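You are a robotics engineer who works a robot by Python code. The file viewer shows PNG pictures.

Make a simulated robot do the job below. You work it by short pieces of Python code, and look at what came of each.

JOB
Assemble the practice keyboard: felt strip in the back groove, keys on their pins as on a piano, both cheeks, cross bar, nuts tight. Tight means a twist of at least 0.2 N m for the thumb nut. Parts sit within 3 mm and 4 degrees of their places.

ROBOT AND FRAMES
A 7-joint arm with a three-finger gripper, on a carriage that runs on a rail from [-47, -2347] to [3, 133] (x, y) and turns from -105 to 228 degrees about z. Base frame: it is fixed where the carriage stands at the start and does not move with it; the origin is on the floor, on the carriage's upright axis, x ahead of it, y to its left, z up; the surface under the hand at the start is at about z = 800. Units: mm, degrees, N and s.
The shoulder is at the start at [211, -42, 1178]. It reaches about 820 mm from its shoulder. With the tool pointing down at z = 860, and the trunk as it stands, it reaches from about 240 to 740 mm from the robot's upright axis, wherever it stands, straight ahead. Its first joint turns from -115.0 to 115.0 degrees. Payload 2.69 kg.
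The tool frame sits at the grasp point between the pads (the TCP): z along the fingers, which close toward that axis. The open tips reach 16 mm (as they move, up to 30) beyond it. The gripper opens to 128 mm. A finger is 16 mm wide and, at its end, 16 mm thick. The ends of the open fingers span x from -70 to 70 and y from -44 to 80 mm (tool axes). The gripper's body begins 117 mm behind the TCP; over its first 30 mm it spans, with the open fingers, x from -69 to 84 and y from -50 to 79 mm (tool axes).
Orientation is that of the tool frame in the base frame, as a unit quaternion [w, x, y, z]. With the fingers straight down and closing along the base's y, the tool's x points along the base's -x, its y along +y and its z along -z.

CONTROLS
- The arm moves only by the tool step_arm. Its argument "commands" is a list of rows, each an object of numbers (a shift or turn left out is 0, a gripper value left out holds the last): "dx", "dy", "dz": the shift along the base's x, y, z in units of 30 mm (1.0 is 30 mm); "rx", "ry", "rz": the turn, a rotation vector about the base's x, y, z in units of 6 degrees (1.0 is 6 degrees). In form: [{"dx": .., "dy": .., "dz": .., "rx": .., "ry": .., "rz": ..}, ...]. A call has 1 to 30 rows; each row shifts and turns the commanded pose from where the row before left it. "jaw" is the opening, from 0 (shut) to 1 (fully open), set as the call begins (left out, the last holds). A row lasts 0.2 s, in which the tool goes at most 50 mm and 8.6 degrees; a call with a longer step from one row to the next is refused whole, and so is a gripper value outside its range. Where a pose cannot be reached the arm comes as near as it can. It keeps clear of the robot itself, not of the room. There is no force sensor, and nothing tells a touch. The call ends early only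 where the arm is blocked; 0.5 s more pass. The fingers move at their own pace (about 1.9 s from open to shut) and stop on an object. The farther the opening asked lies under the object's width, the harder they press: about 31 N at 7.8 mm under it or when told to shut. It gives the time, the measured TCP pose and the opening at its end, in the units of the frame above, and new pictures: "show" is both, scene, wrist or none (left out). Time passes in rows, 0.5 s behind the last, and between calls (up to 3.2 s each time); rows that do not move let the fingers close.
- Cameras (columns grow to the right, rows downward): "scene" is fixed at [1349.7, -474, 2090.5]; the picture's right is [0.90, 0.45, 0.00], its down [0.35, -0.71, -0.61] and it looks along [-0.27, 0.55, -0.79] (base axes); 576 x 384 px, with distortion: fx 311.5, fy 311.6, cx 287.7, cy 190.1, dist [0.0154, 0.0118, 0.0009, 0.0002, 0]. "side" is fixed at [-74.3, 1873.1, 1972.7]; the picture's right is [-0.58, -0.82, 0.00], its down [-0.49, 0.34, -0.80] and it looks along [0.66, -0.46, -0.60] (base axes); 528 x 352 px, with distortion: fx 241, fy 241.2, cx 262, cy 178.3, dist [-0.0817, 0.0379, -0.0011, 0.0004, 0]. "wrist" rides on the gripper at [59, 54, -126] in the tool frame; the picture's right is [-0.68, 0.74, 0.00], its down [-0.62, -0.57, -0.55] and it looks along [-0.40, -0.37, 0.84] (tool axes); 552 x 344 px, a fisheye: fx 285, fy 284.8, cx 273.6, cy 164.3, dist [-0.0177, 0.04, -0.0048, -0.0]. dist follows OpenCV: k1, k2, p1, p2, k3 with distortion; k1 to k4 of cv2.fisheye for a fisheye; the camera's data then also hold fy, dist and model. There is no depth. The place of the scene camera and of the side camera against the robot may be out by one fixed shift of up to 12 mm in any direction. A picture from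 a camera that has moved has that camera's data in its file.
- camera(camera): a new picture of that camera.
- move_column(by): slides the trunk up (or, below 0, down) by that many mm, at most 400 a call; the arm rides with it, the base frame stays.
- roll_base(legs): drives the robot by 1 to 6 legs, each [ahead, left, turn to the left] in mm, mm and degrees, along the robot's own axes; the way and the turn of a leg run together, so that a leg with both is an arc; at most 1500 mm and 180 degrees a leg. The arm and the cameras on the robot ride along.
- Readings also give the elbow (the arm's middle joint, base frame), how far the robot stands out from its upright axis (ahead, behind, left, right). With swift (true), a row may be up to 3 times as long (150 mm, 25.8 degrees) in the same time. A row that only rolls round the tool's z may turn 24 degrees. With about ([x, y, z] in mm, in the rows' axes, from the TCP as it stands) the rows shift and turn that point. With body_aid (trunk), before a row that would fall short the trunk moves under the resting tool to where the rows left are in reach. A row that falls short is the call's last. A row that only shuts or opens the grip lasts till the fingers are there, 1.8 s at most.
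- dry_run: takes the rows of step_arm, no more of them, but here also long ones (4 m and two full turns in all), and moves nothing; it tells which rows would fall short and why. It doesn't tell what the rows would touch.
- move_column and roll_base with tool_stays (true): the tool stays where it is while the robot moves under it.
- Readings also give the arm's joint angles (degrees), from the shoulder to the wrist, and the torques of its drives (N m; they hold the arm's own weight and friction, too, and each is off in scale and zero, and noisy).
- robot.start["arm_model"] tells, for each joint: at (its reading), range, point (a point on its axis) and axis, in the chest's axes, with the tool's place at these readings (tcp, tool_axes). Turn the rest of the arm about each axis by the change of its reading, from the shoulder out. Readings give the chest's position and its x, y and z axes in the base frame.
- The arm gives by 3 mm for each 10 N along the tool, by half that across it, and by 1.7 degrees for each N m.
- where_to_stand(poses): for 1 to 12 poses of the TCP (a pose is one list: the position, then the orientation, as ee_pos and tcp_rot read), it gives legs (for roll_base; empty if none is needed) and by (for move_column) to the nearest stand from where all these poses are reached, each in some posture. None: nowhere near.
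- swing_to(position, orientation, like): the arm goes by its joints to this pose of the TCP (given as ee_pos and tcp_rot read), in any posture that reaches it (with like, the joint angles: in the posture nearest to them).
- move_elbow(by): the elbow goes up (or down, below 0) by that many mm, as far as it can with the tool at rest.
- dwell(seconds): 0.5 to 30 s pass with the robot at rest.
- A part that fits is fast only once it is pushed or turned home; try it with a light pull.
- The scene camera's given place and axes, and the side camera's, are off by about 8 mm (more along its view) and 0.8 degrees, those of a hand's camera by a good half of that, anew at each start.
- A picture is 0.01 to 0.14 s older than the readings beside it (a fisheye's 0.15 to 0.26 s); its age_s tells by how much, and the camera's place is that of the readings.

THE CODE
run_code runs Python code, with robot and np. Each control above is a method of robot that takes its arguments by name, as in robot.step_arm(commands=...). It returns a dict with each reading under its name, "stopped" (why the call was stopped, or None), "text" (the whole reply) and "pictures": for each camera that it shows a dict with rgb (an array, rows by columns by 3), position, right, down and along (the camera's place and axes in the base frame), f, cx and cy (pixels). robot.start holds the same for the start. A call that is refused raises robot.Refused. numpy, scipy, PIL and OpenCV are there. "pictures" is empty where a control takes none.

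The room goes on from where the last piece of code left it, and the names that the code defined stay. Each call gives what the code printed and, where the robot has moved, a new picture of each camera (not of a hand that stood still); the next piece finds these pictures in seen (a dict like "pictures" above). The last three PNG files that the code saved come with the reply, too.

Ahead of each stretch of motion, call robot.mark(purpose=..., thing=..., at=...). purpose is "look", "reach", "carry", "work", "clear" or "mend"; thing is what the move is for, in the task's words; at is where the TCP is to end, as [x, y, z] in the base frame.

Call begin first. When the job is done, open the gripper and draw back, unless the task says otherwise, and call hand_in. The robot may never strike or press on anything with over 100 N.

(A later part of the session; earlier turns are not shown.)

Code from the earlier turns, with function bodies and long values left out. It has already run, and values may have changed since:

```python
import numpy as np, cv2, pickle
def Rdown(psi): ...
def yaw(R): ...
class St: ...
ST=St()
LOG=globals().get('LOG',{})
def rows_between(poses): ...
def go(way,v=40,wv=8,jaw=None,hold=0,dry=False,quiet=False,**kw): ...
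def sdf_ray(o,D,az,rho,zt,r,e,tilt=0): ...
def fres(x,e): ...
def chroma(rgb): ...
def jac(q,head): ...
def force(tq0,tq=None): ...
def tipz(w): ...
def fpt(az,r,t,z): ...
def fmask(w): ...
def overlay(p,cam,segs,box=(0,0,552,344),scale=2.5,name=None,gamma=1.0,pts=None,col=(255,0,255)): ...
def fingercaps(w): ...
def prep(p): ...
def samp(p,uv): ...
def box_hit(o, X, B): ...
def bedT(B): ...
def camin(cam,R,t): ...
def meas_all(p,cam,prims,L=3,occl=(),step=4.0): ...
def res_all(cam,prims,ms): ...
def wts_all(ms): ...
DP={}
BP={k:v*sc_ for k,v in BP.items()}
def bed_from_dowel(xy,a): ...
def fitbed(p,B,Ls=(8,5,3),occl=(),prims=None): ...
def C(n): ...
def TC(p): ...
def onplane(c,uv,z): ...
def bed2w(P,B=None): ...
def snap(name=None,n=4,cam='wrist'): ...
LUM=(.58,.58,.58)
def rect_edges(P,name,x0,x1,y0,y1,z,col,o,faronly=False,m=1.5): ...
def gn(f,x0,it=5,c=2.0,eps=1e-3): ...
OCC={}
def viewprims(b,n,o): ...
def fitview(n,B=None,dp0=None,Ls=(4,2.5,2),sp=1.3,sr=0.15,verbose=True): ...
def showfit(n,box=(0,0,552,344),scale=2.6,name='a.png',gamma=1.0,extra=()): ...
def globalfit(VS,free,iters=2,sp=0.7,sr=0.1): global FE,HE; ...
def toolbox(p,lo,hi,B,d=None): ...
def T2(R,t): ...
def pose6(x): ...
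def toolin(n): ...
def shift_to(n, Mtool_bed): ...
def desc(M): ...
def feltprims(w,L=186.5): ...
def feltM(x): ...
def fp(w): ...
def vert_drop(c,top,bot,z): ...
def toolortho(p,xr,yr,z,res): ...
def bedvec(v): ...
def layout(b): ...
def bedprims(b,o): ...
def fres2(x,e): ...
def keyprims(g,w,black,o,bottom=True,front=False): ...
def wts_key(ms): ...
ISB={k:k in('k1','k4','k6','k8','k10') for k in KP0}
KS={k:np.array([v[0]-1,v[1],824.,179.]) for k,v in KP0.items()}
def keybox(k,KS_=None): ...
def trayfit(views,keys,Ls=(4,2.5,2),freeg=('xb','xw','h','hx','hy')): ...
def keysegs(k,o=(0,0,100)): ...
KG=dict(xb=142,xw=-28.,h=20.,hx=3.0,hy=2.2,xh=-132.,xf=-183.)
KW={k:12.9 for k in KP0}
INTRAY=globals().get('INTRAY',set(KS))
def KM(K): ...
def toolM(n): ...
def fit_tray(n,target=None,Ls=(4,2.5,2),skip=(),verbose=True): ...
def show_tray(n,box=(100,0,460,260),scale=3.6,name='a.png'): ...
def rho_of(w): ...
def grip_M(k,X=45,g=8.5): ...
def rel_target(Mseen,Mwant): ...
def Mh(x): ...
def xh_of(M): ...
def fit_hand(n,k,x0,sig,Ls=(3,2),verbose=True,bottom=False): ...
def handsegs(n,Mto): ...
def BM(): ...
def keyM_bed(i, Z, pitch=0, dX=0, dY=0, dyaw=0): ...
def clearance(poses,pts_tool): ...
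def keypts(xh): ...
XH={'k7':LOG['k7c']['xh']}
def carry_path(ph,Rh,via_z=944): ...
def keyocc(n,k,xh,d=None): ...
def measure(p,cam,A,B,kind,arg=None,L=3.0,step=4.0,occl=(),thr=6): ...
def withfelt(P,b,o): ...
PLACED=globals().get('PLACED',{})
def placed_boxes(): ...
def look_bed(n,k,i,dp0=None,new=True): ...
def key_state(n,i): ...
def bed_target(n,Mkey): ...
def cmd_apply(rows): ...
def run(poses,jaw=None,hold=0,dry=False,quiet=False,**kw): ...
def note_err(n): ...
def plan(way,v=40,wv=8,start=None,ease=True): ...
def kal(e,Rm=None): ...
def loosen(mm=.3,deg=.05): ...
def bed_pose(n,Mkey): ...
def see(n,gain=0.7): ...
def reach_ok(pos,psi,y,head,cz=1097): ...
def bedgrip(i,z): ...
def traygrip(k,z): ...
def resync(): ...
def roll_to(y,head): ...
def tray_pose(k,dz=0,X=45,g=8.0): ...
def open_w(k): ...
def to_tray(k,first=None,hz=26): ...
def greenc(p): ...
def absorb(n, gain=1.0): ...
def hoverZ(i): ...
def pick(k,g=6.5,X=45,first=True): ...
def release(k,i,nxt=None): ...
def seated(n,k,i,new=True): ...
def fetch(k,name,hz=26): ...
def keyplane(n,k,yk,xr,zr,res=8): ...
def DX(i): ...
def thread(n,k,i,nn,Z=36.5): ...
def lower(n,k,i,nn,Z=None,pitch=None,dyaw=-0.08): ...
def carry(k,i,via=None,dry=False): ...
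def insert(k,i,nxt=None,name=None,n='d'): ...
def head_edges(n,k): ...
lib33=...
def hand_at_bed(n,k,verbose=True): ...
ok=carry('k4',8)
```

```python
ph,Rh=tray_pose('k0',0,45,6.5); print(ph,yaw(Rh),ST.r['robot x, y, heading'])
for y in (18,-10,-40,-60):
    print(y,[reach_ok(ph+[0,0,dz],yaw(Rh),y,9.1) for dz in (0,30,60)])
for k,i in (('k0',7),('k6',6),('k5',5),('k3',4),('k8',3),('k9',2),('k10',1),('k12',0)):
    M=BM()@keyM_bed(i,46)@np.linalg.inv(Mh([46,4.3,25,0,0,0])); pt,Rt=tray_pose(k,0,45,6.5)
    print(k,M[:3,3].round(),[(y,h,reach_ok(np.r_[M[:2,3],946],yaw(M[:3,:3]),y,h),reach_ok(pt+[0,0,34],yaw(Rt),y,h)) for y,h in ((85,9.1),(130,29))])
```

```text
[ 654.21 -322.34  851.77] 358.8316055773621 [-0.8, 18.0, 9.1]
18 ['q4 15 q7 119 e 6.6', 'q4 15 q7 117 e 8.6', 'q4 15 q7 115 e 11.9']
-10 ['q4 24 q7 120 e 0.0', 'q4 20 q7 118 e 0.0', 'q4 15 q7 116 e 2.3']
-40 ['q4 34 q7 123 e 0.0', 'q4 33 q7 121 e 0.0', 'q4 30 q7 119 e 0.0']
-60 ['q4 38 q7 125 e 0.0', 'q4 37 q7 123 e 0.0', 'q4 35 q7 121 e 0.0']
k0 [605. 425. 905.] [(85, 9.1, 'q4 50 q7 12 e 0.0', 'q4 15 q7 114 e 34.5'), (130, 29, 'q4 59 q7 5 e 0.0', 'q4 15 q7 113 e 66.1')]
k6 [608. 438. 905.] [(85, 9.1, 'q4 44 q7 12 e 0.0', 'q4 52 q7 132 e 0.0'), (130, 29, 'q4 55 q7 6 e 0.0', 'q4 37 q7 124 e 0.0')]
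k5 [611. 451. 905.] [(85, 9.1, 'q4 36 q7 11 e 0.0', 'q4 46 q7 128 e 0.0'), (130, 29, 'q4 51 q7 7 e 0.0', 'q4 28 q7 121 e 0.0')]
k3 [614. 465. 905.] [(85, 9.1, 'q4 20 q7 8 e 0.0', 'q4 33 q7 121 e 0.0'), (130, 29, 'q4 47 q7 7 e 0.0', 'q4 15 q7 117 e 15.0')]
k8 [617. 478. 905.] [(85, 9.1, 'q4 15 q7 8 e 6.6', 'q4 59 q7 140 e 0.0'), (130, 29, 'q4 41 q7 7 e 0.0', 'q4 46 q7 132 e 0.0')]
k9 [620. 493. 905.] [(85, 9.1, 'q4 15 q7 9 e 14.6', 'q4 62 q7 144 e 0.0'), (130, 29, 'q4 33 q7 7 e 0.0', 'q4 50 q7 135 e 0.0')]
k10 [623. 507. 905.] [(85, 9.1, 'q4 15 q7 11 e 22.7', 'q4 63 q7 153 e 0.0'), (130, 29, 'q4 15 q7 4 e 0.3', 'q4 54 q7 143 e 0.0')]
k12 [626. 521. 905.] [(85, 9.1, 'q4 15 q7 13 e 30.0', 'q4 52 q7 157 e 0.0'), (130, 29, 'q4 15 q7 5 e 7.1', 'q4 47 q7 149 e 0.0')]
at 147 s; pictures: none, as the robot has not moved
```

```python
def fetch_roll(k,name,ycar,head,hz=28):
    ph,Rh=tray_pose(k,0,45,6.5); robot.mark(purpose='reach',thing='key '+name,at=ph.tolist())
    d=np.array([0.0202,1,0])*(ycar-ST.r['robot x, y, heading'][1])
    way=to_tray(k,912,hz); way=way[:2]+[(w[0]-d,)+tuple(w[1:]) if j else (w[0]-d*.75,)+tuple(w[1:]) for j,w in enumerate(way[2:])]
    ps=plan(way,42,8.4); t=robot.dry_run(commands=rows_between(ps)[:30])['text']; print(len(ps),t); assert 'every row' in t
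    run(ps,hold=0,quiet=True); roll_to(ycar,head)
    snap(k+'a'); fit_tray(k+'a',k,Ls=(6,4,2.5,2)); see(k+'a',0.8); show_tray(k+'a',(0,0,552,344),2,'tray.png')
fetch_roll('k0','G',-32,9.1)
```

```text
25 every row is in reach
t 154.1 p [652.7, -322.3, 878.9] yaw 358.97 z-axis [ 0.11 -0.12] w 31.3 stop None
   q [21.9, 18.4, 67.9, 34.5, -27.5, 92.6, 122.2] tq [-1.33, 1.88, -19.52, -6.43, -0.18, -0.25, -0.09] base [1.4, -29.0, 9.0] chest z 1097.9
k0a dp [ 0.73 -1.65  0.75 -0.04 -0.11  0.03] sdz 0.50 mad 0.03 246 ['k0', 'k3'] moved [ 1.47 -0.06  0.    0.18] {'L0': 25, 'L1': 3, 'Lw': 8, 'Lb': 26, 'R0': 24, 'R1': 10, 'Rw': 14, 'wb': 3, 'h0': 1, 'h1': 1, 'h2': 1, 'h3': 1}
  seen-cmd [ 1.15 -1.59 -0.02  0.19 -0.07  0.07]
at 154 s; pictures: scene, wrist, side, tray.png
```

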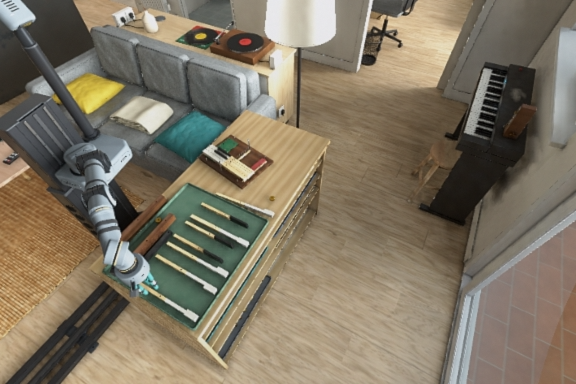

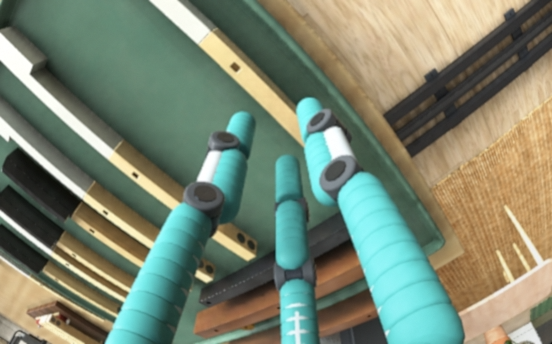

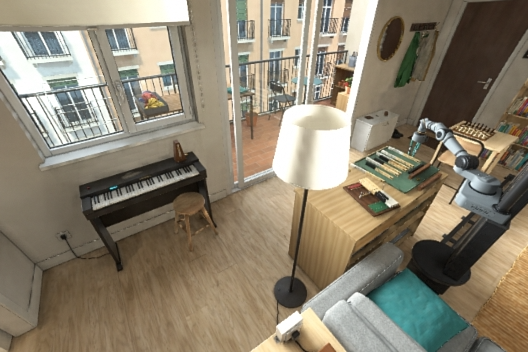

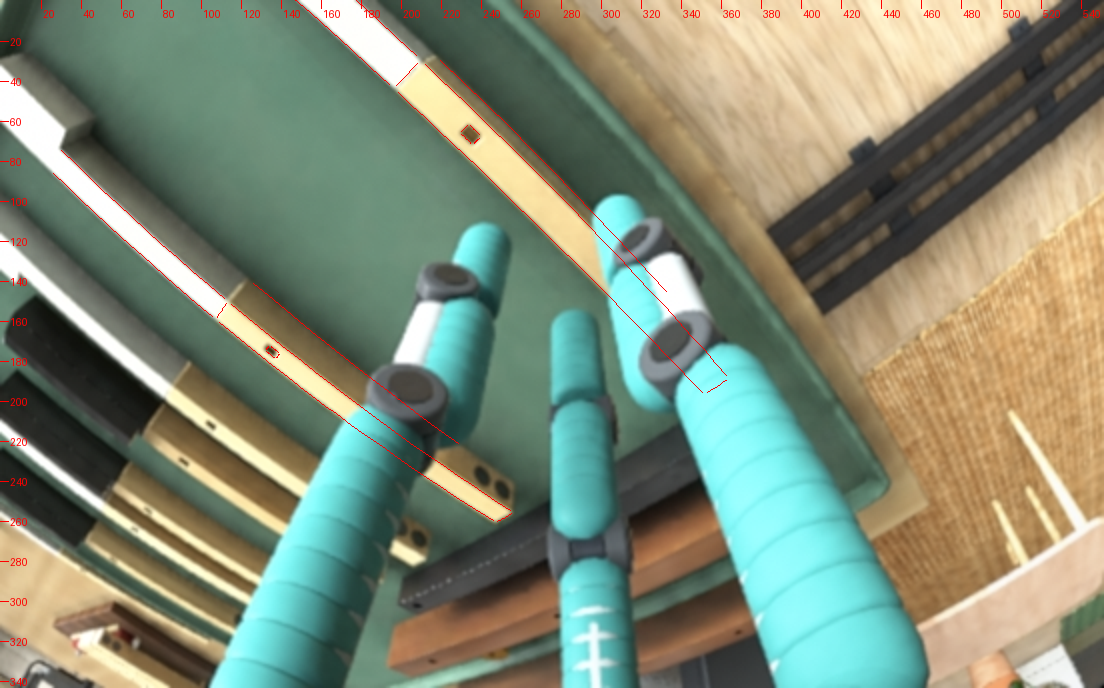

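```python
pick('k0')
M=BM()@keyM_bed(7,20)@np.linalg.inv(Mh(XH['k0']))
robot.mark(purpose='carry',thing='key G',at=M[:3,3].tolist())
go([(ST.cp+[0,0,20],ST.cR,14),(ST.cp+[0,14,48],ST.cR,22)],quiet=True)
roll_to(88,9.0)
def carry_path(ph,Rh,via_z=944):
    p0=ST.cp; y0=yaw(ST.cR); y0=y0-360 if y0>270 else y0; y1=yaw(Rh); f=lambda s:Rdown(y0+(y1-y0)*s)
    b=np.array([ph[0]+5,min(ph[1]-110,275),via_z])
    if p0[2]<880: a=p0+[0,0,34]; Ra=ST.cR; va=20
    else: a=p0+(b-p0)*.08; Ra=f(.04); va=42
    m=a+(b-a)*0.3; m[0]-=12; m[2]=max(a[2]+10,915)
    return [(a,Ra,va),(m,f(.22)),(b,f(.8)),(np.r_[ph[:2]+[-2,-6],via_z],Rh),(np.r_[ph[:2],via_z-12],Rh,12),(ph,Rh,16)]
ok=carry('k0',7); print(ok)
```

```text
seen-cmd [ 0.41 -0.13  0.57 -0.03 -0.27 -0.02]
before closing [44.22  4.31 25.58  0.02 -0.27  0.02] force [ 0.39  0.36 -0.12]
opening 21.8
  seen-cmd [ 0.98  0.05  0.19 -0.02 -0.12 -0.01]
k0c in hand [43.35  3.94 25.52 -0.02 -0.3  -0.06] sd [0.08 0.06 0.15 0.15 0.15 0.07] mad 0.06 {'L0': 27, 'Lw': 12, 'R0': 21, 'R1': 3, 'Rw': 18, 'wb': 4, 'h0': 1, 'h1': 1, 'h2': 1, 'h3': 1}
t 160.5 p [657.6, -190.6, 897.6] yaw 358.97 z-axis [ 0.11 -0.  ] w 21.8 stop None
   q [20.8, 18.3, 65.0, 35.9, -28.4, 94.6, 122.5] tq [-0.9, 1.07, -19.3, -7.12, 0.03, -0.07, -0.19] base [1.0, 89.6, 9.2] chest z 1098.7
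26 rows, clearance (np.float64(10.1), 15.0, -1)
every row is in reach
k0d in hand change [-0.46 -0.58 -0.26 -0.25 -0.17  0.02] mad 0.50
k0d dp [-0.7   0.49  1.34 -0.19  0.22  0.17] sd [0.1  0.15 0.11] n 260 mad 0.2
  G: hole underside dX -1.15 dY 1.52 Z 51.01 | front dY 1.31 Z 50.71 | yaw 0.08 nose-down 0.11 roll 0.24
  seen-cmd [-0.88  2.13  0.71  0.    0.06  0.1 ]
True
at 166 s; pictures: scene, wrist, side, hover.png
```

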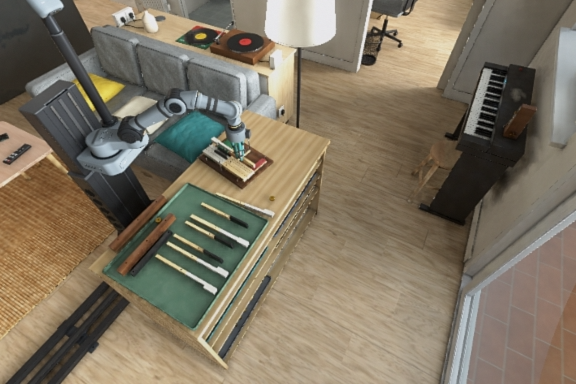

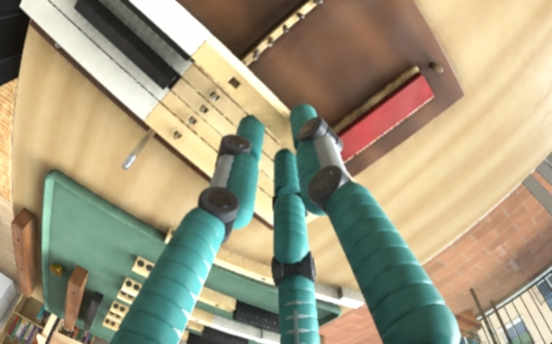

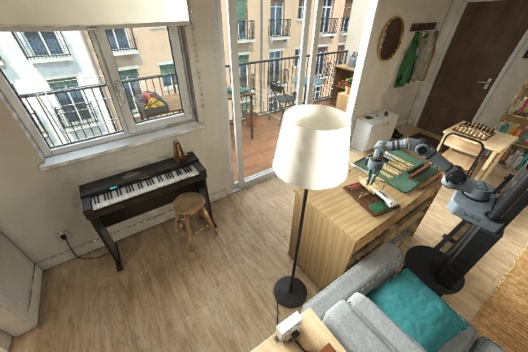

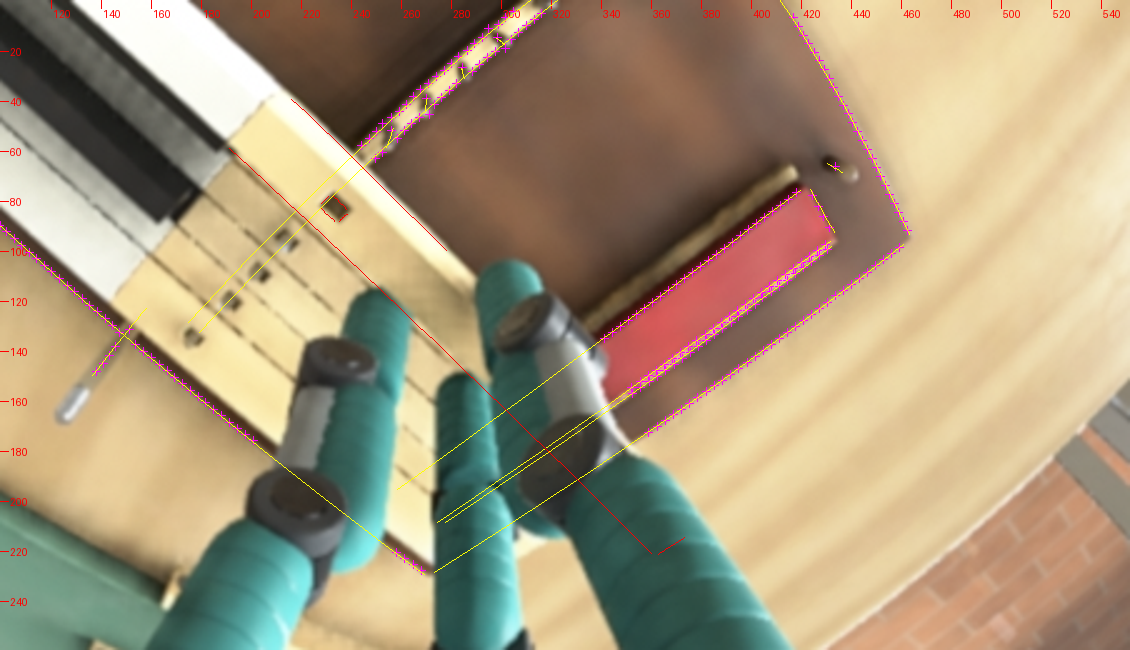

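```python
p=LOG['k0d']; c=TC(p)
pts=np.vstack([m[:,1:3] for m in p['hms'].values()])
def hs(x,col):
    M=Mh(x); return [(M[:3,:3]@np.array(v[0])+M[:3,3],M[:3,:3]@np.array(v[1])+M[:3,3],col) for v in p['hpr'].values()]
x0=XH['k0'].copy(); x0[0]-=.5
overlay(p,c,hs(x0,(0,0,255)),(180,30,300,130),9,'a.png',pts=pts)
M=Mh(x0); cam=camin(c,M[:3,:3],M[:3,3])
for a,m in p['hms'].items(): print(a,res_all(cam,p['hpr'],{a:m}).round(1))
```

```text
R0 [-0.1 -2.2 -2.1 -2.  -2.  -2.  -0.1 -2.1 -2.2 -2.1 -2.1 -2.2 -2.1 -2.2 -2.3 -2.2 -2.2 -2.2 -2.3 -2.3 -2.3]
R1 [-2.2 -2.2 -2.1]
h0 [-0.1]
h1 [-0.1]
h2 [-0.]
h3 [0.2]
Lb [0.4 0.4 0.5 0.4 0.3 0.1 0.2 0.2 0.3 0.1 0.3 0.2 0.  0.  0.2 0.2 0.3 0.3 0.3 0.3 0.1]
at 166 s; pictures: a.png
```

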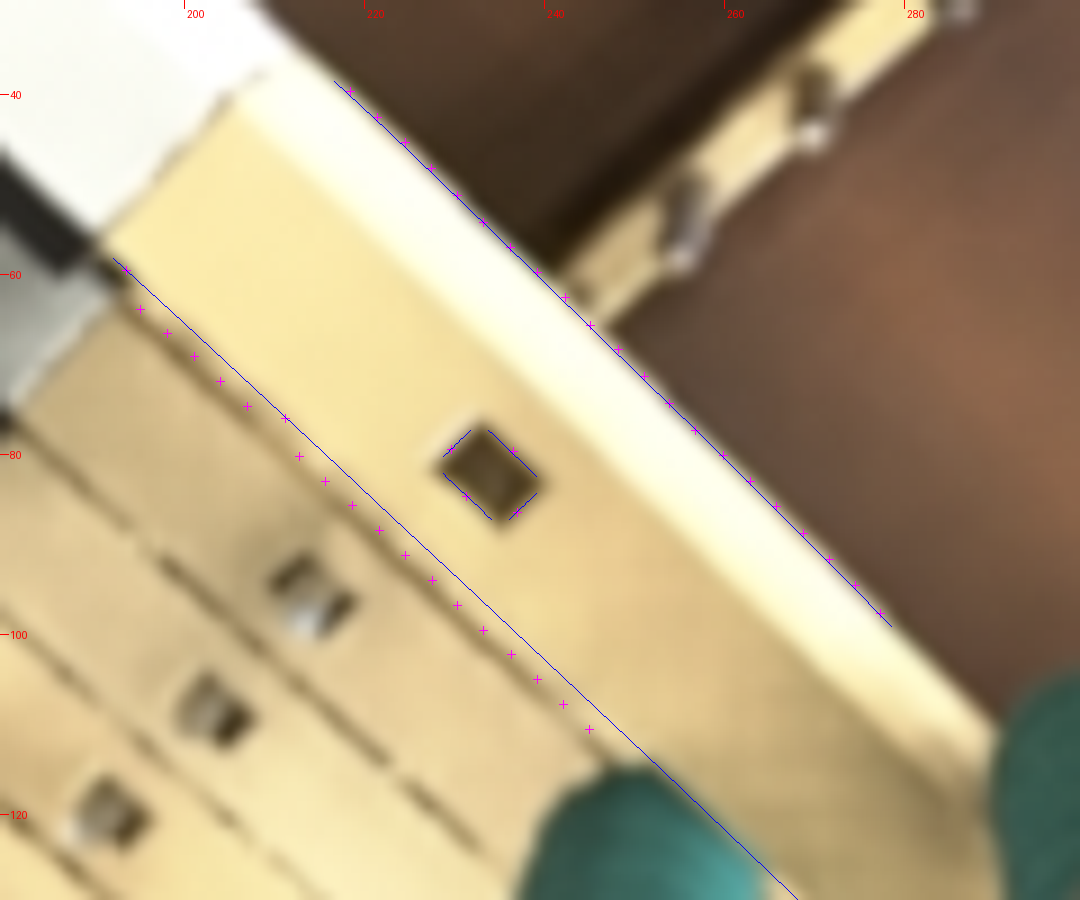

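```python
src='''
def hand_at_bed(n,k,verbose=True):
    x0=XH[k].copy(); x0[0]-=0.45
    p=prep(LOG[n]); c=TC(p); x=x0.copy(); sig=np.array([.25,.3,.25,.3,.35,.08])
    for it,L in enumerate((3,2,2)):
        M=Mh(x); cam=camin(c,M[:3,:3],M[:3,3]); pr=keyprims(KG,KW[k],ISB[k],cam['position'],False)
        pr={a:v for a,v in pr.items() if a[0]!='L' and a not in('wb','Rw') and (it>0 or a[0]!='R')}
        pr['Lb']=((-25,KW[k]/2,-19.7),(30,KW[k]/2,-19.7),'edge',((0,0,1),LUM))
        ms=meas_all(p,cam,pr,L)
        for a in list(ms):
            if a[0]=='R':
                ms[a]=ms[a][np.abs(res_all(cam,pr,{a:ms[a]}))<0.8]
                if not len(ms[a]): del ms[a]
        w=wts_key(ms)
        def f(x): M=Mh(x); return res_all(camin(c,M[:3,:3],M[:3,3]),pr,ms)*w/0.6,(x-x0)/sig
        x,Cv=gn(f,x,4,c=1.5)
    p['hms']=ms; p['hpr']=pr; p['xh']=x
    if verbose: print(n,'in hand change',x-XH[k],'mad %.2f'%np.median(np.abs(f(x)[0]*.6)))
    return x
'''
open('lib34.py','w').write(src); exec(src)
look_bed('k0d','k0',7,new=False)
insert('k0',7,'k6','F#')
```

```text
k0d in hand change [-0.52  0.05 -0.01 -0.05  0.02 -0.  ] mad 0.07
k0d dp [-0.7   0.49  1.35 -0.19  0.22  0.17] sd [0.1  0.15 0.11] n 260 mad 0.2
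  G: hole underside dX -1.16 dY 2.08 Z 50.76 | front dY 1.80 Z 50.98 | yaw 0.10 nose-down -0.08 roll 0.04
force [ 0.44  1.53 -1.19]
k0e in hand change [-0.54  0.03 -0.01 -0.03  0.11 -0.02] mad 0.05
k0e dp [ 0.58  1.27  1.7  -0.22  0.1   0.08] sd [0.09 0.12 0.1 ] n 272 mad 0.2
  G: hole underside dX 0.22 dY 0.80 Z 37.90 | front dY 0.43 Z 38.26 | yaw 0.14 nose-down -0.13 roll -0.09
  seen-cmd [ 0.78  0.86  1.37 -0.06  0.05  0.17]
aim Z 19.1 force [-0.14 -0.19 -0.64]
k0f in hand change [-0.52 -0.02 -0.03 -0.02  0.01 -0.  ] mad 0.05
k0f dp [ 2.05  0.59  1.39 -0.02  0.15 -0.03] sd [0.06 0.1  0.09] n 279 mad 0.2
  G: hole underside dX 0.83 dY 0.19 Z 19.15 | front dY 0.33 Z 12.22 | yaw -0.05 nose-down 2.56 roll 0.02
  seen-cmd [ 0.88  0.06 -0.01  0.04  0.03  0.04]
opening 31.4
  seated G [ 0.8   0.3  -1.76 -0.08  0.87  0.05] {'wb': 4, 'h0': 1, 'h1': 1, 'h2': 1, 'h3': 1, 'Lb': 38}
25 every row is in reach
k6a dp [-1.26 -0.72  0.47  0.   -0.09  0.02] sdz 0.11 mad 0.03 460 ['k5', 'k3', 'k8', 'k6', 'k9'] moved [ 0.07 -0.09  0.    0.01] {'L0': 18, 'L1': 2, 'Lb': 25, 'R0': 17, 'R1': 10, 'h0': 1, 'h1': 1, 'h2': 1, 'h3': 1}
  seen-cmd [-0.42 -0.92 -0.44  0.23 -0.04 -0.22]
at 176 s; pictures: scene, wrist, side, a.png, seat.png, tray.png
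```

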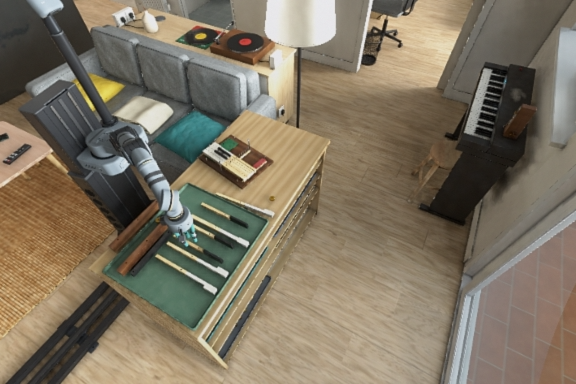

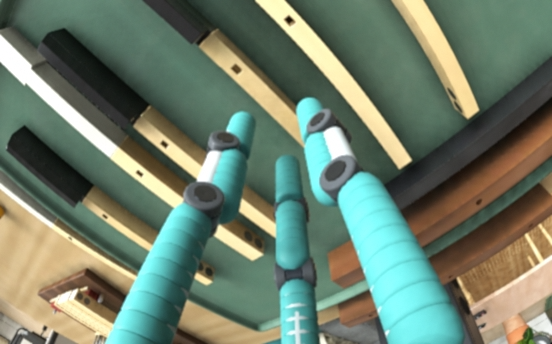

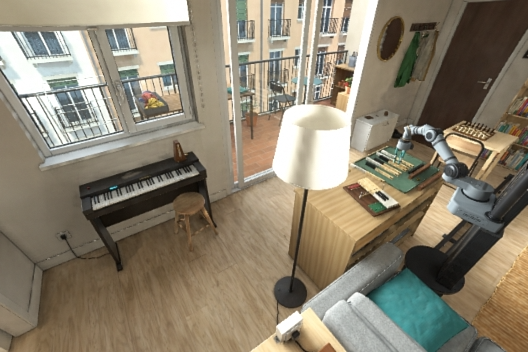

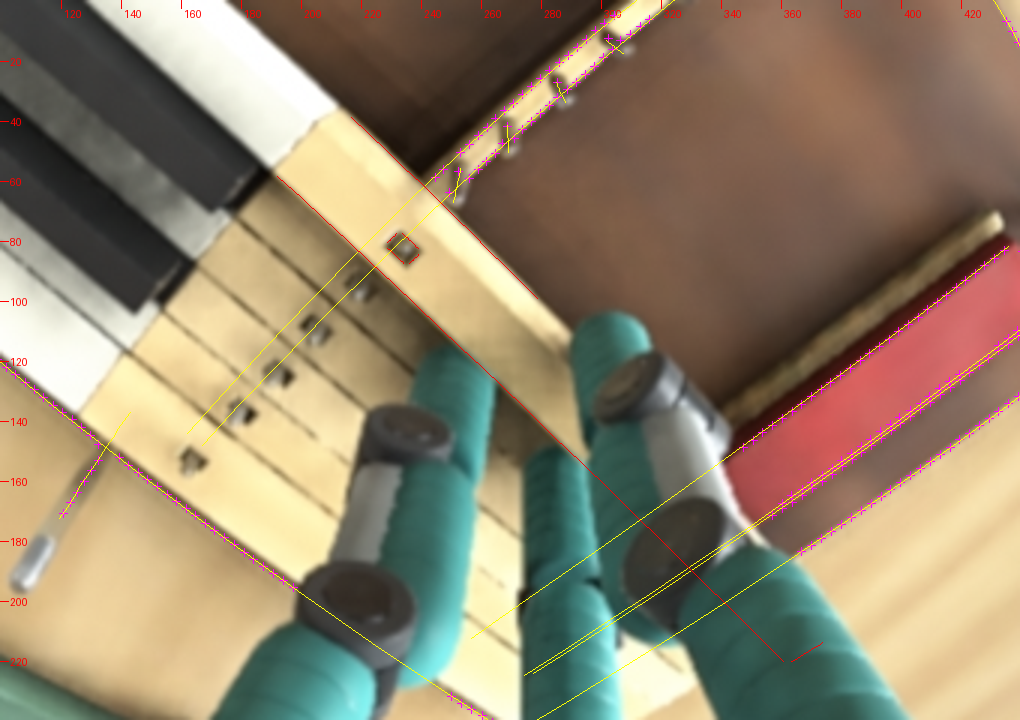

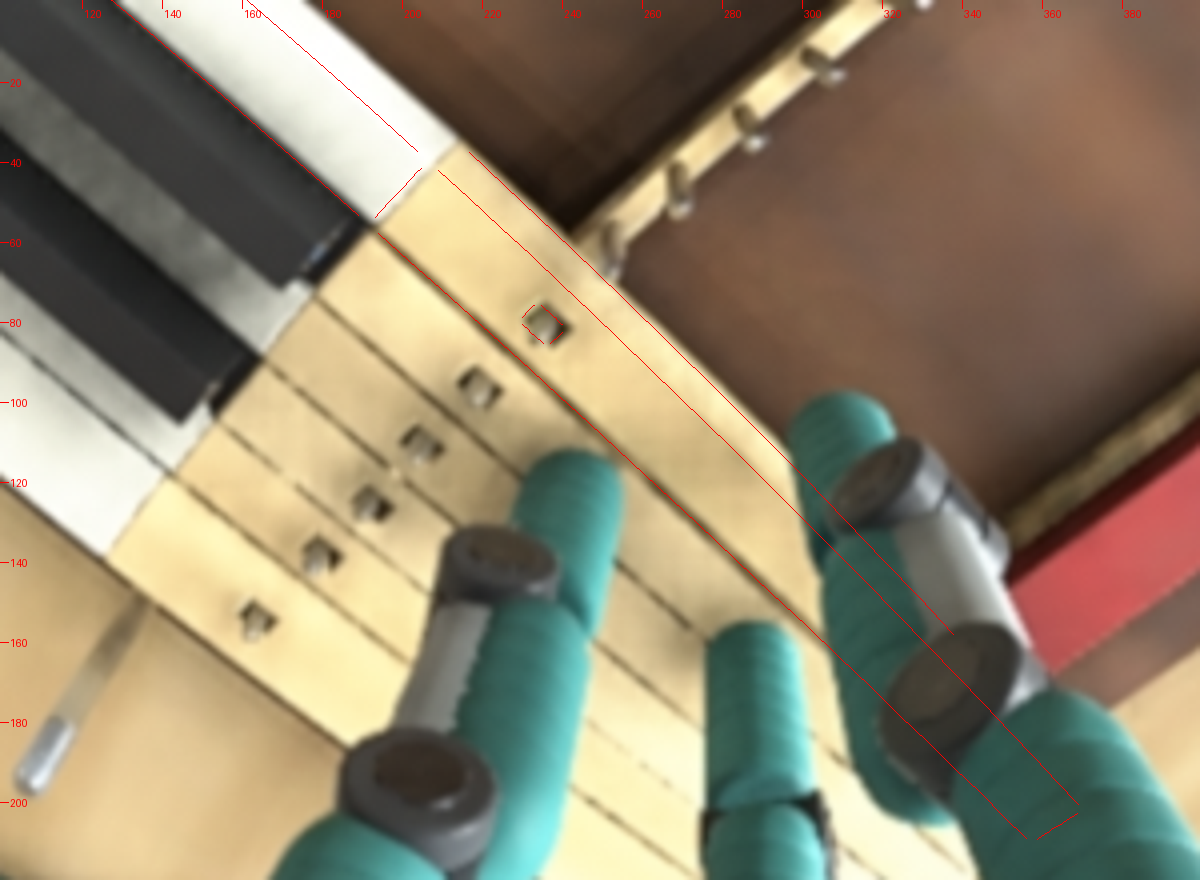

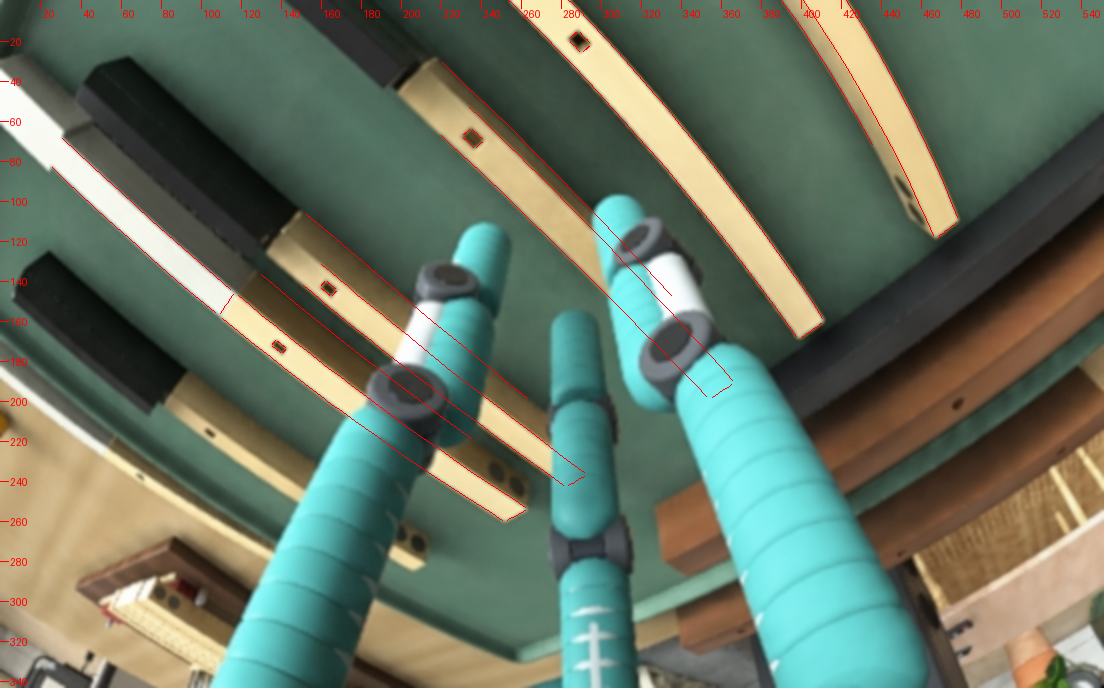

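```python
pick('k6'); ok=carry('k6',6); print(ok)
if ok: insert('k6',6,'k5','F')
```

```text
seen-cmd [-0.55  0.55  0.38  0.18 -0.06 -0.18]
before closing [45.65  4.81 25.21 -0.18 -0.06 -0.23] force [ 0.24  0.19 -0.48]
opening 21.6
  seen-cmd [-0.38  0.44 -0.74  0.08 -0.05 -0.11]
k6c in hand [45.76  4.3  24.35 -0.23 -0.06 -0.18] sd [0.08 0.07 0.15 0.15 0.15 0.13] mad 0.19 {'L0': 19, 'R0': 14, 'R1': 4, 'h0': 1, 'h1': 1, 'h2': 1, 'h3': 1}
28 rows, clearance (np.float64(12.1), 17.25, -1)
every row is in reach
k6d in hand change [-0.6   0.09  0.03  0.05  0.01 -0.  ] mad 0.08
k6d dp [ 1.59  1.04  0.21 -0.07  0.1   0.09] sd [0.1  0.13 0.11] n 252 mad 0.2
  F#: hole underside dX 0.79 dY 1.32 Z 45.52 | front dY 1.30 Z 45.14 | yaw 0.01 nose-down 0.20 roll 0.06
  seen-cmd [-0.16  1.03 -0.29  0.05 -0.23  0.01]
True
force [-0.03 -0.17  0.67]
k6e in hand change [-0.58  0.02  0.    0.03  0.03 -0.  ] mad 0.07
k6e dp [ 0.8  -0.35  1.36 -0.08  0.1   0.05] sd [0.08 0.12 0.1 ] n 253 mad 0.15
  F#: hole underside dX 1.23 dY 0.49 Z 35.17 | front dY 0.45 Z 34.73 | yaw 0.03 nose-down 0.23 roll 0.23
  seen-cmd [ 0.76  0.3  -1.18  0.15 -0.28  0.07]
aim Z 20.1 force [ 0.05 -0.02 -0.56]
k6f in hand change [-0.54  0.01  0.    0.05 -0.05  0.01] mad 0.07
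k6f dp [ 0.61  0.11 -1.47  0.17 -0.03  0.04] sd [0.07 0.12 0.25] n 191 mad 0.2
  F#: hole underside dX 1.32 dY 0.74 Z 17.50 | front dY 0.54 Z 11.29 | yaw 0.11 nose-down 3.29 roll 0.19
  seen-cmd [ 0.62  0.63 -2.47  0.16 -0.26  0.21]
opening 31.2
  seated F# [ 1.02  0.28 -2.19 -0.04 -0.24 -0.  ] {'h0': 1, 'h1': 1, 'h3': 1, 'Lb': 27}
25 every row is in reach
k5a dp [ 0.1  -1.09  1.82  0.08 -0.33 -0.01] sdz 0.23 mad 0.06 388 ['k5', 'k3', 'k8', 'k9'] moved [ 0.3  -0.59  0.   -0.07] {'L0': 25, 'L1': 4, 'Lw': 10, 'Lb': 25, 'R0': 24, 'R1': 11, 'Rw': 15, 'wb': 3, 'h0': 1, 'h1': 1, 'h2': 1, 'h3': 1}
  seen-cmd [-0.63 -4.24  1.54  0.28 -0.44  0.03]
at 193 s; pictures: scene, wrist, side, a.png, seat.png, tray.png
```

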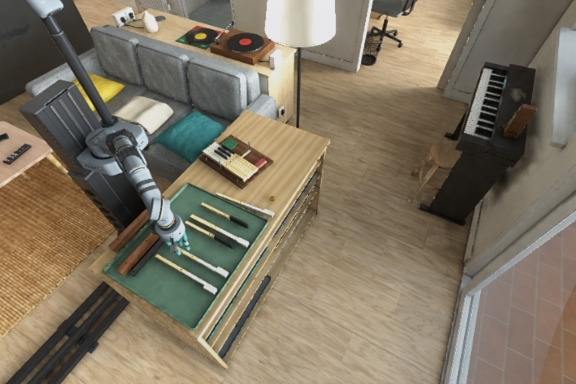

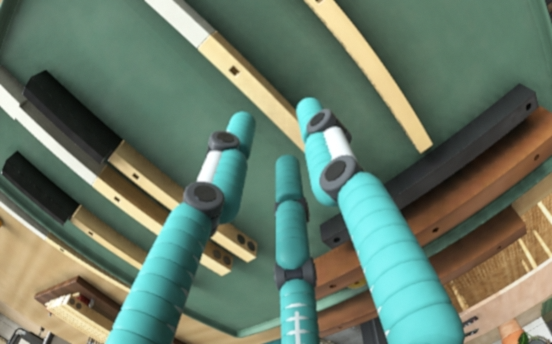

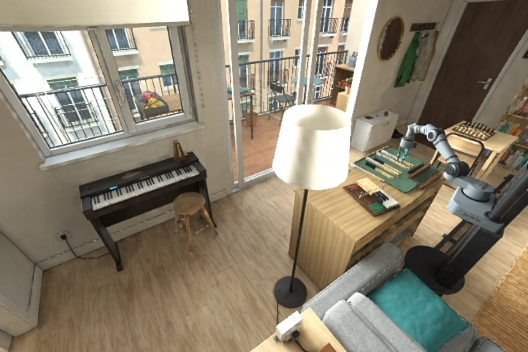

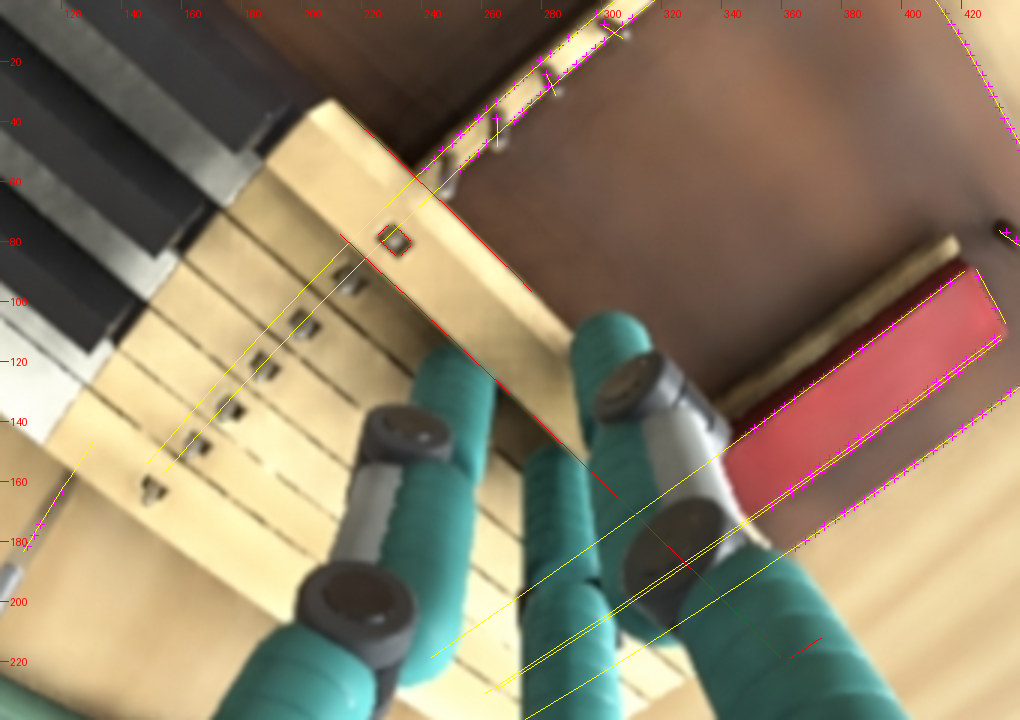

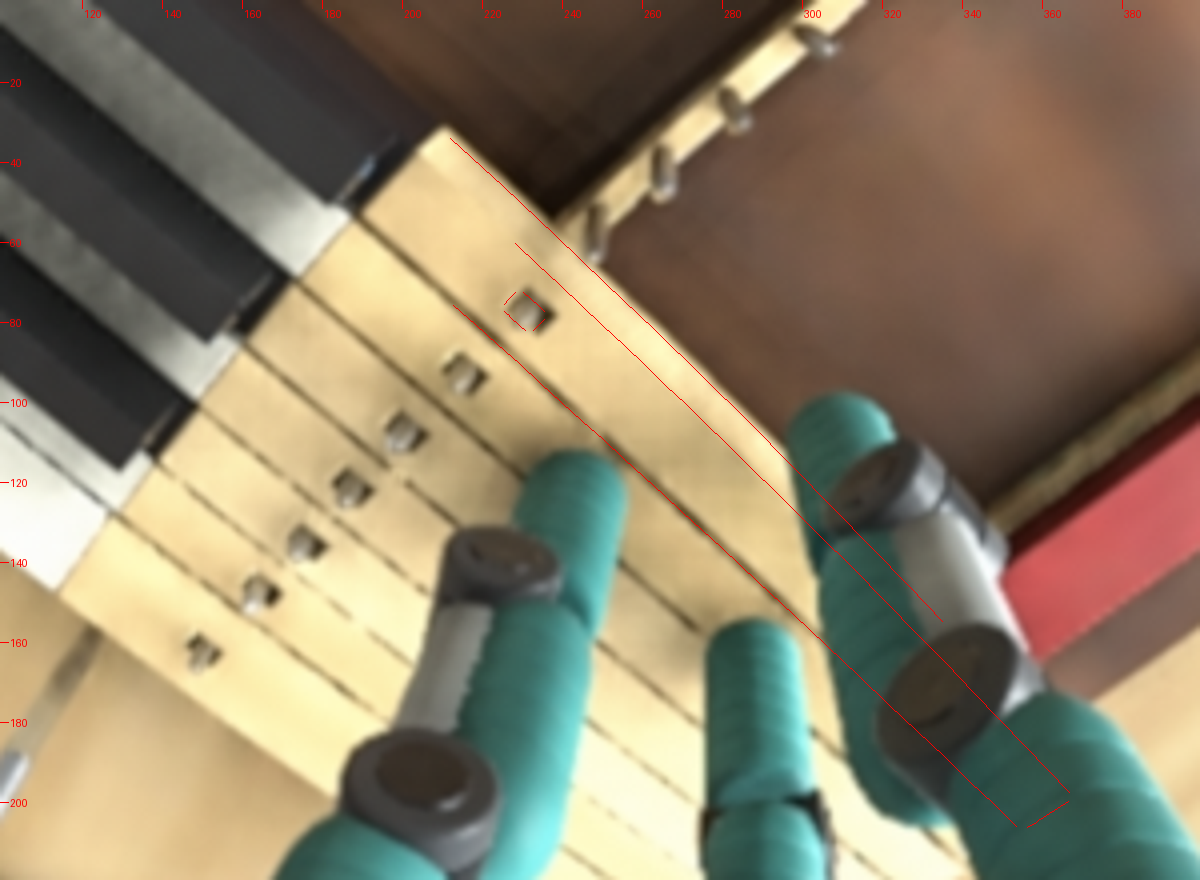

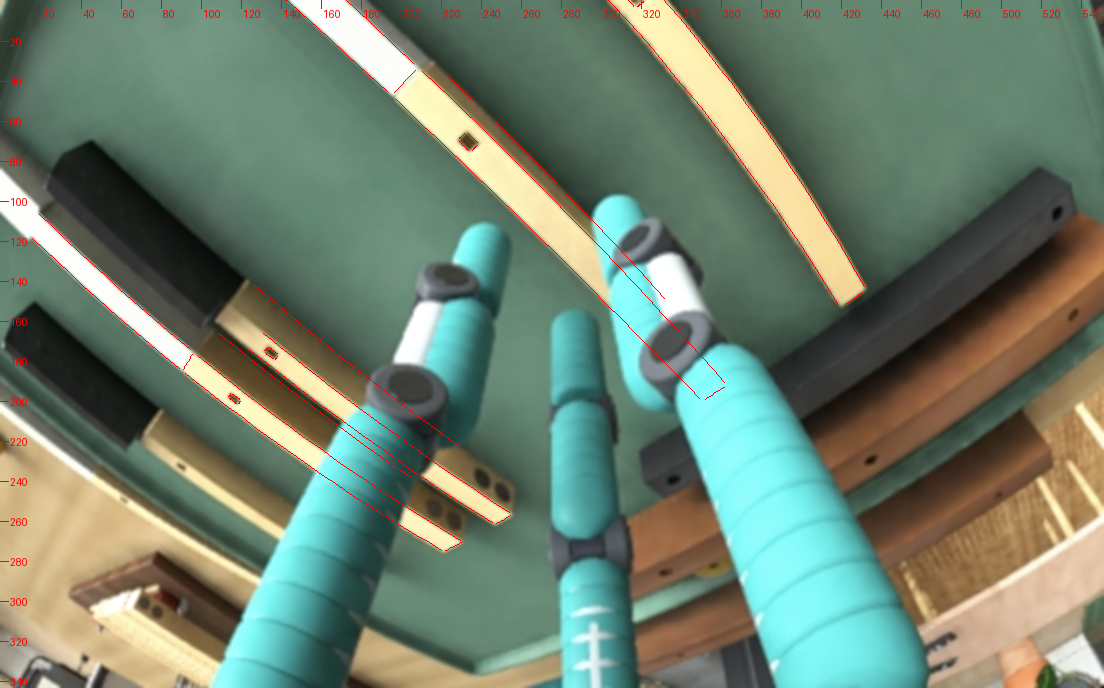

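```python
print('reading-cmd',ST.p-ST.cp, LOG['k5a']['tcp'])
def gapY(i):  # between key i and i+1
    ys=layout(BP); return ((ys[i]-KW[PLACED[i]]/2)+(ys[i+1]+KW[PLACED[i+1]]/2))/2
def topz(x): return 32.7-np.radians(0.45)*x
def gapprim(y,z=0): return ((-24,y,topz(-24)+z),(30,y,topz(30)+z),'pin',0.3)
for n in ('k4d','k4e','k4f','k4g','k0d','k0e','k0f','k0g','k6d','k6e','k6f','k6g'):
    p=prep(LOG[n]); cam=camin(C(n),*bedT(p['B'])); o=cam['position']; out=[]
    for i in range(11,5,-1):
        if n[:2]=='k4' and i<9 or n[:2]=='k0' and i<8 or i<7: continue
        pr={'g':gapprim(gapY(i))}; ms=meas_all(p,cam,pr,2.5,[b for b in OCC[n][:1] if n[-1]!='g'])
        if not ms: out.append('%d: -'%i); continue
        r0=res_all(cam,pr,ms); r1=res_all(cam,{'g':gapprim(gapY(i)+1)},ms); dy=-r0/(r1-r0)
        out.append('%d: %.2f(%.2f,%d)'%(i,np.median(dy),np.median(np.abs(dy-np.median(dy))),len(dy)))
    print(n,o.round(1),' '.join(out))
```

```text
reading-cmd [-0.79  0.65 -1.34] [ 656.9 -127.5  876. ]
k4d [-12.8  25.2 218.3] 11: -0.49(0.09,18) 10: -0.46(0.08,18) 9: -0.36(0.07,19)
k4e [-15.4  25.1 209.6] 11: -0.47(0.05,18) 10: -0.34(0.04,18) 9: -0.21(0.00,18)
k4f [-22.6  24.3 190.7] 11: -0.45(0.08,19) 10: -0.35(0.04,18) 9: -0.29(0.04,18)
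k4g [-23.   22.8 190.9] 11: -0.52(0.07,16) 10: -0.42(0.06,17) 9: -0.48(0.05,16)
k0d [-18.9  40.9 223.5] 11: -0.62(0.10,17) 10: -0.50(0.08,16) 9: -0.63(0.08,17) 8: -
k0e [-17.6  40.  210.5] 11: -0.52(0.09,18) 10: -0.40(0.09,16) 9: -0.45(0.08,17) 8: -0.21(0.07,16)
k0f [-24.7  39.1 190.9] 11: -0.41(0.01,19) 10: -0.31(0.09,17) 9: -0.42(0.08,17) 8: -0.13(0.07,17)
k0g [-25.6  39.5 190.7] 11: -0.33(0.00,15) 10: -0.31(0.01,15) 9: -0.42(0.07,15) 8: -0.33(0.07,15)
k6d [-15.9  53.5 216.9] 11: -0.75(0.10,16) 10: -0.69(0.09,17) 9: -0.69(0.09,18) 8: -0.58(0.05,18) 7: -0.07(0.00,18)
k6e [-15.6  52.3 206.6] 11: -0.37(0.09,17) 10: -0.34(0.09,18) 9: -0.47(0.09,18) 8: -0.37(0.08,19) 7: 0.07(0.00,17)
k6f [-24.4  52.6 187.9] 11: 0.89(0.15,19) 10: 0.69(0.18,18) 9: 0.38(0.14,19) 8: 0.41(0.07,18) 7: 0.45(0.06,18)
k6g [-24.8  52.8 188.8] 11: 0.71(0.15,17) 10: 0.64(0.11,16) 9: 0.37(0.11,16) 8: 0.28(0.13,17) 7: 0.27(0.03,16)
at 193 s; pictures: none, as the robot has not moved
```

```python
src='''
GOFF=globals().get('GOFF',{7:0.3})
def gapY(i):
    ys=layout(BP); return ((ys[i]-KW[PLACED[i]]/2)+(ys[i+1]+KW[PLACED[i+1]]/2))/2+GOFF.get(i,0)
def topz(x): return 33.4-np.radians(0.45)*x
_withfelt0=globals().get('_withfelt0',withfelt)
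NOGAP=set()
def withfelt(P,b,o):
    P=_withfelt0(P,b,o)
    for i in PLACED:
        if i+1 in PLACED and i not in NOGAP:
            y=gapY(i); P['gap%d'%i]=((-24,y,topz(-24)),(30,y,topz(30)),'pin',0.3)
    for k in list(P):
        if k=='plN' and (o[1]+88)/(o[2]-33)*33+93>BP['py']-4: del P[k]
    return P
def placed_boxes():
    out=[]
    for i,k in PLACED.items():
        y=layout(BP)[i]; w=KW[k]/2+.5
        out.append((np.eye(3),np.zeros(3),(-184,y-w,13),(142,y+w,32.5)))
        if ISB[k]: out.append((np.eye(3),np.zeros(3),(-132,y-w,13),(-30,y+w,46)))
    return out
def wts_all(ms):
    if not ms: return np.zeros(0)
    return np.concatenate([np.minimum(m[:,5]/25,1)*min(1,np.sqrt((5 if k[:3]=='gap' else 12)/len(m))) for k,m in ms.items()])
'''
open('lib35.py','w').write(src); exec(src)
sv=PLACED.pop(6)
for n in ('k6d','k6e','k6f'):
    print(DP[n]); look_bed(n,'k6',6,new=False); print({k:len(v) for k,v in LOG[n]['ms'].items()})
seated('k6g','k6',6,new=False)
showfit('k6f',(0,0,552,344),2.4,'a.png',extra=handsegs('k6f',toolin('k6f')))
```

```text
[ 1.59  1.04  0.21 -0.07  0.1   0.09]
k6d in hand change [-0.6   0.09  0.03  0.05  0.01 -0.  ] mad 0.08
k6d dp [ 1.61  1.19  0.07 -0.14  0.05  0.11] sd [0.09 0.11 0.09] n 340 mad 0.2
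  F#: hole underside dX 0.82 dY 1.41 Z 45.33 | front dY 1.35 Z 44.84 | yaw 0.03 nose-down 0.26 roll 0.00
{'plB': 30, 'plN': 63, 'plX': 27, 'railF': 19, 'railB': 21, 'g1B': 22, 'studN': 6, 'd1X': 1, 'F2': 4, 'F3': 4, 'F4': 4, 'F5': 4, 'feltF': 21, 'feltB': 22, 'feltX': 5, 'gap11': 16, 'gap10': 17, 'gap9': 18, 'gap8': 18, 'gap7': 18}
[ 0.8  -0.35  1.36 -0.08  0.1   0.05]
k6e in hand change [-0.58  0.02  0.    0.03  0.03 -0.  ] mad 0.07
k6e dp [ 0.8  -0.38  1.39 -0.06  0.11  0.05] sd [0.08 0.09 0.09] n 342 mad 0.1
  F#: hole underside dX 1.23 dY 0.48 Z 35.21 | front dY 0.43 Z 34.81 | yaw 0.03 nose-down 0.21 roll 0.24
{'plB': 31, 'plN': 64, 'plX': 28, 'railF': 19, 'railB': 19, 'g1B': 23, 'studN': 6, 'd1X': 1, 'F3': 4, 'F4': 4, 'F5': 4, 'feltF': 22, 'feltB': 23, 'feltX': 5, 'gap11': 17, 'gap10': 18, 'gap9': 18, 'gap8': 19, 'gap7': 17}
[ 0.61  0.11 -1.47  0.17 -0.03  0.04]
k6f in hand change [-0.54  0.01  0.    0.05 -0.05  0.01] mad 0.07
k6f dp [ 0.78  0.3  -0.38 -0.02  0.35  0.05] sd [0.07 0.11 0.09] n 282 mad 0.2
  F#: hole underside dX 1.17 dY 0.74 Z 18.82 | front dY 0.49 Z 13.24 | yaw 0.13 nose-down 2.96 roll -0.08
{'plB': 31, 'plX': 28, 'railF': 20, 'railB': 18, 'g1B': 24, 'studN': 7, 'd1X': 2, 'F2': 4, 'F3': 4, 'F4': 4, 'feltF': 23, 'feltB': 20, 'feltX': 5, 'gap11': 18, 'gap10': 18, 'gap9': 19, 'gap8': 19, 'gap7': 18}
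  seated F# [ 0.96  0.18 -1.37 -0.06 -0.13  0.  ] {'h0': 1, 'h1': 1, 'h3': 1, 'Lb': 27}
at 193 s; pictures: seat.png, a.png
```

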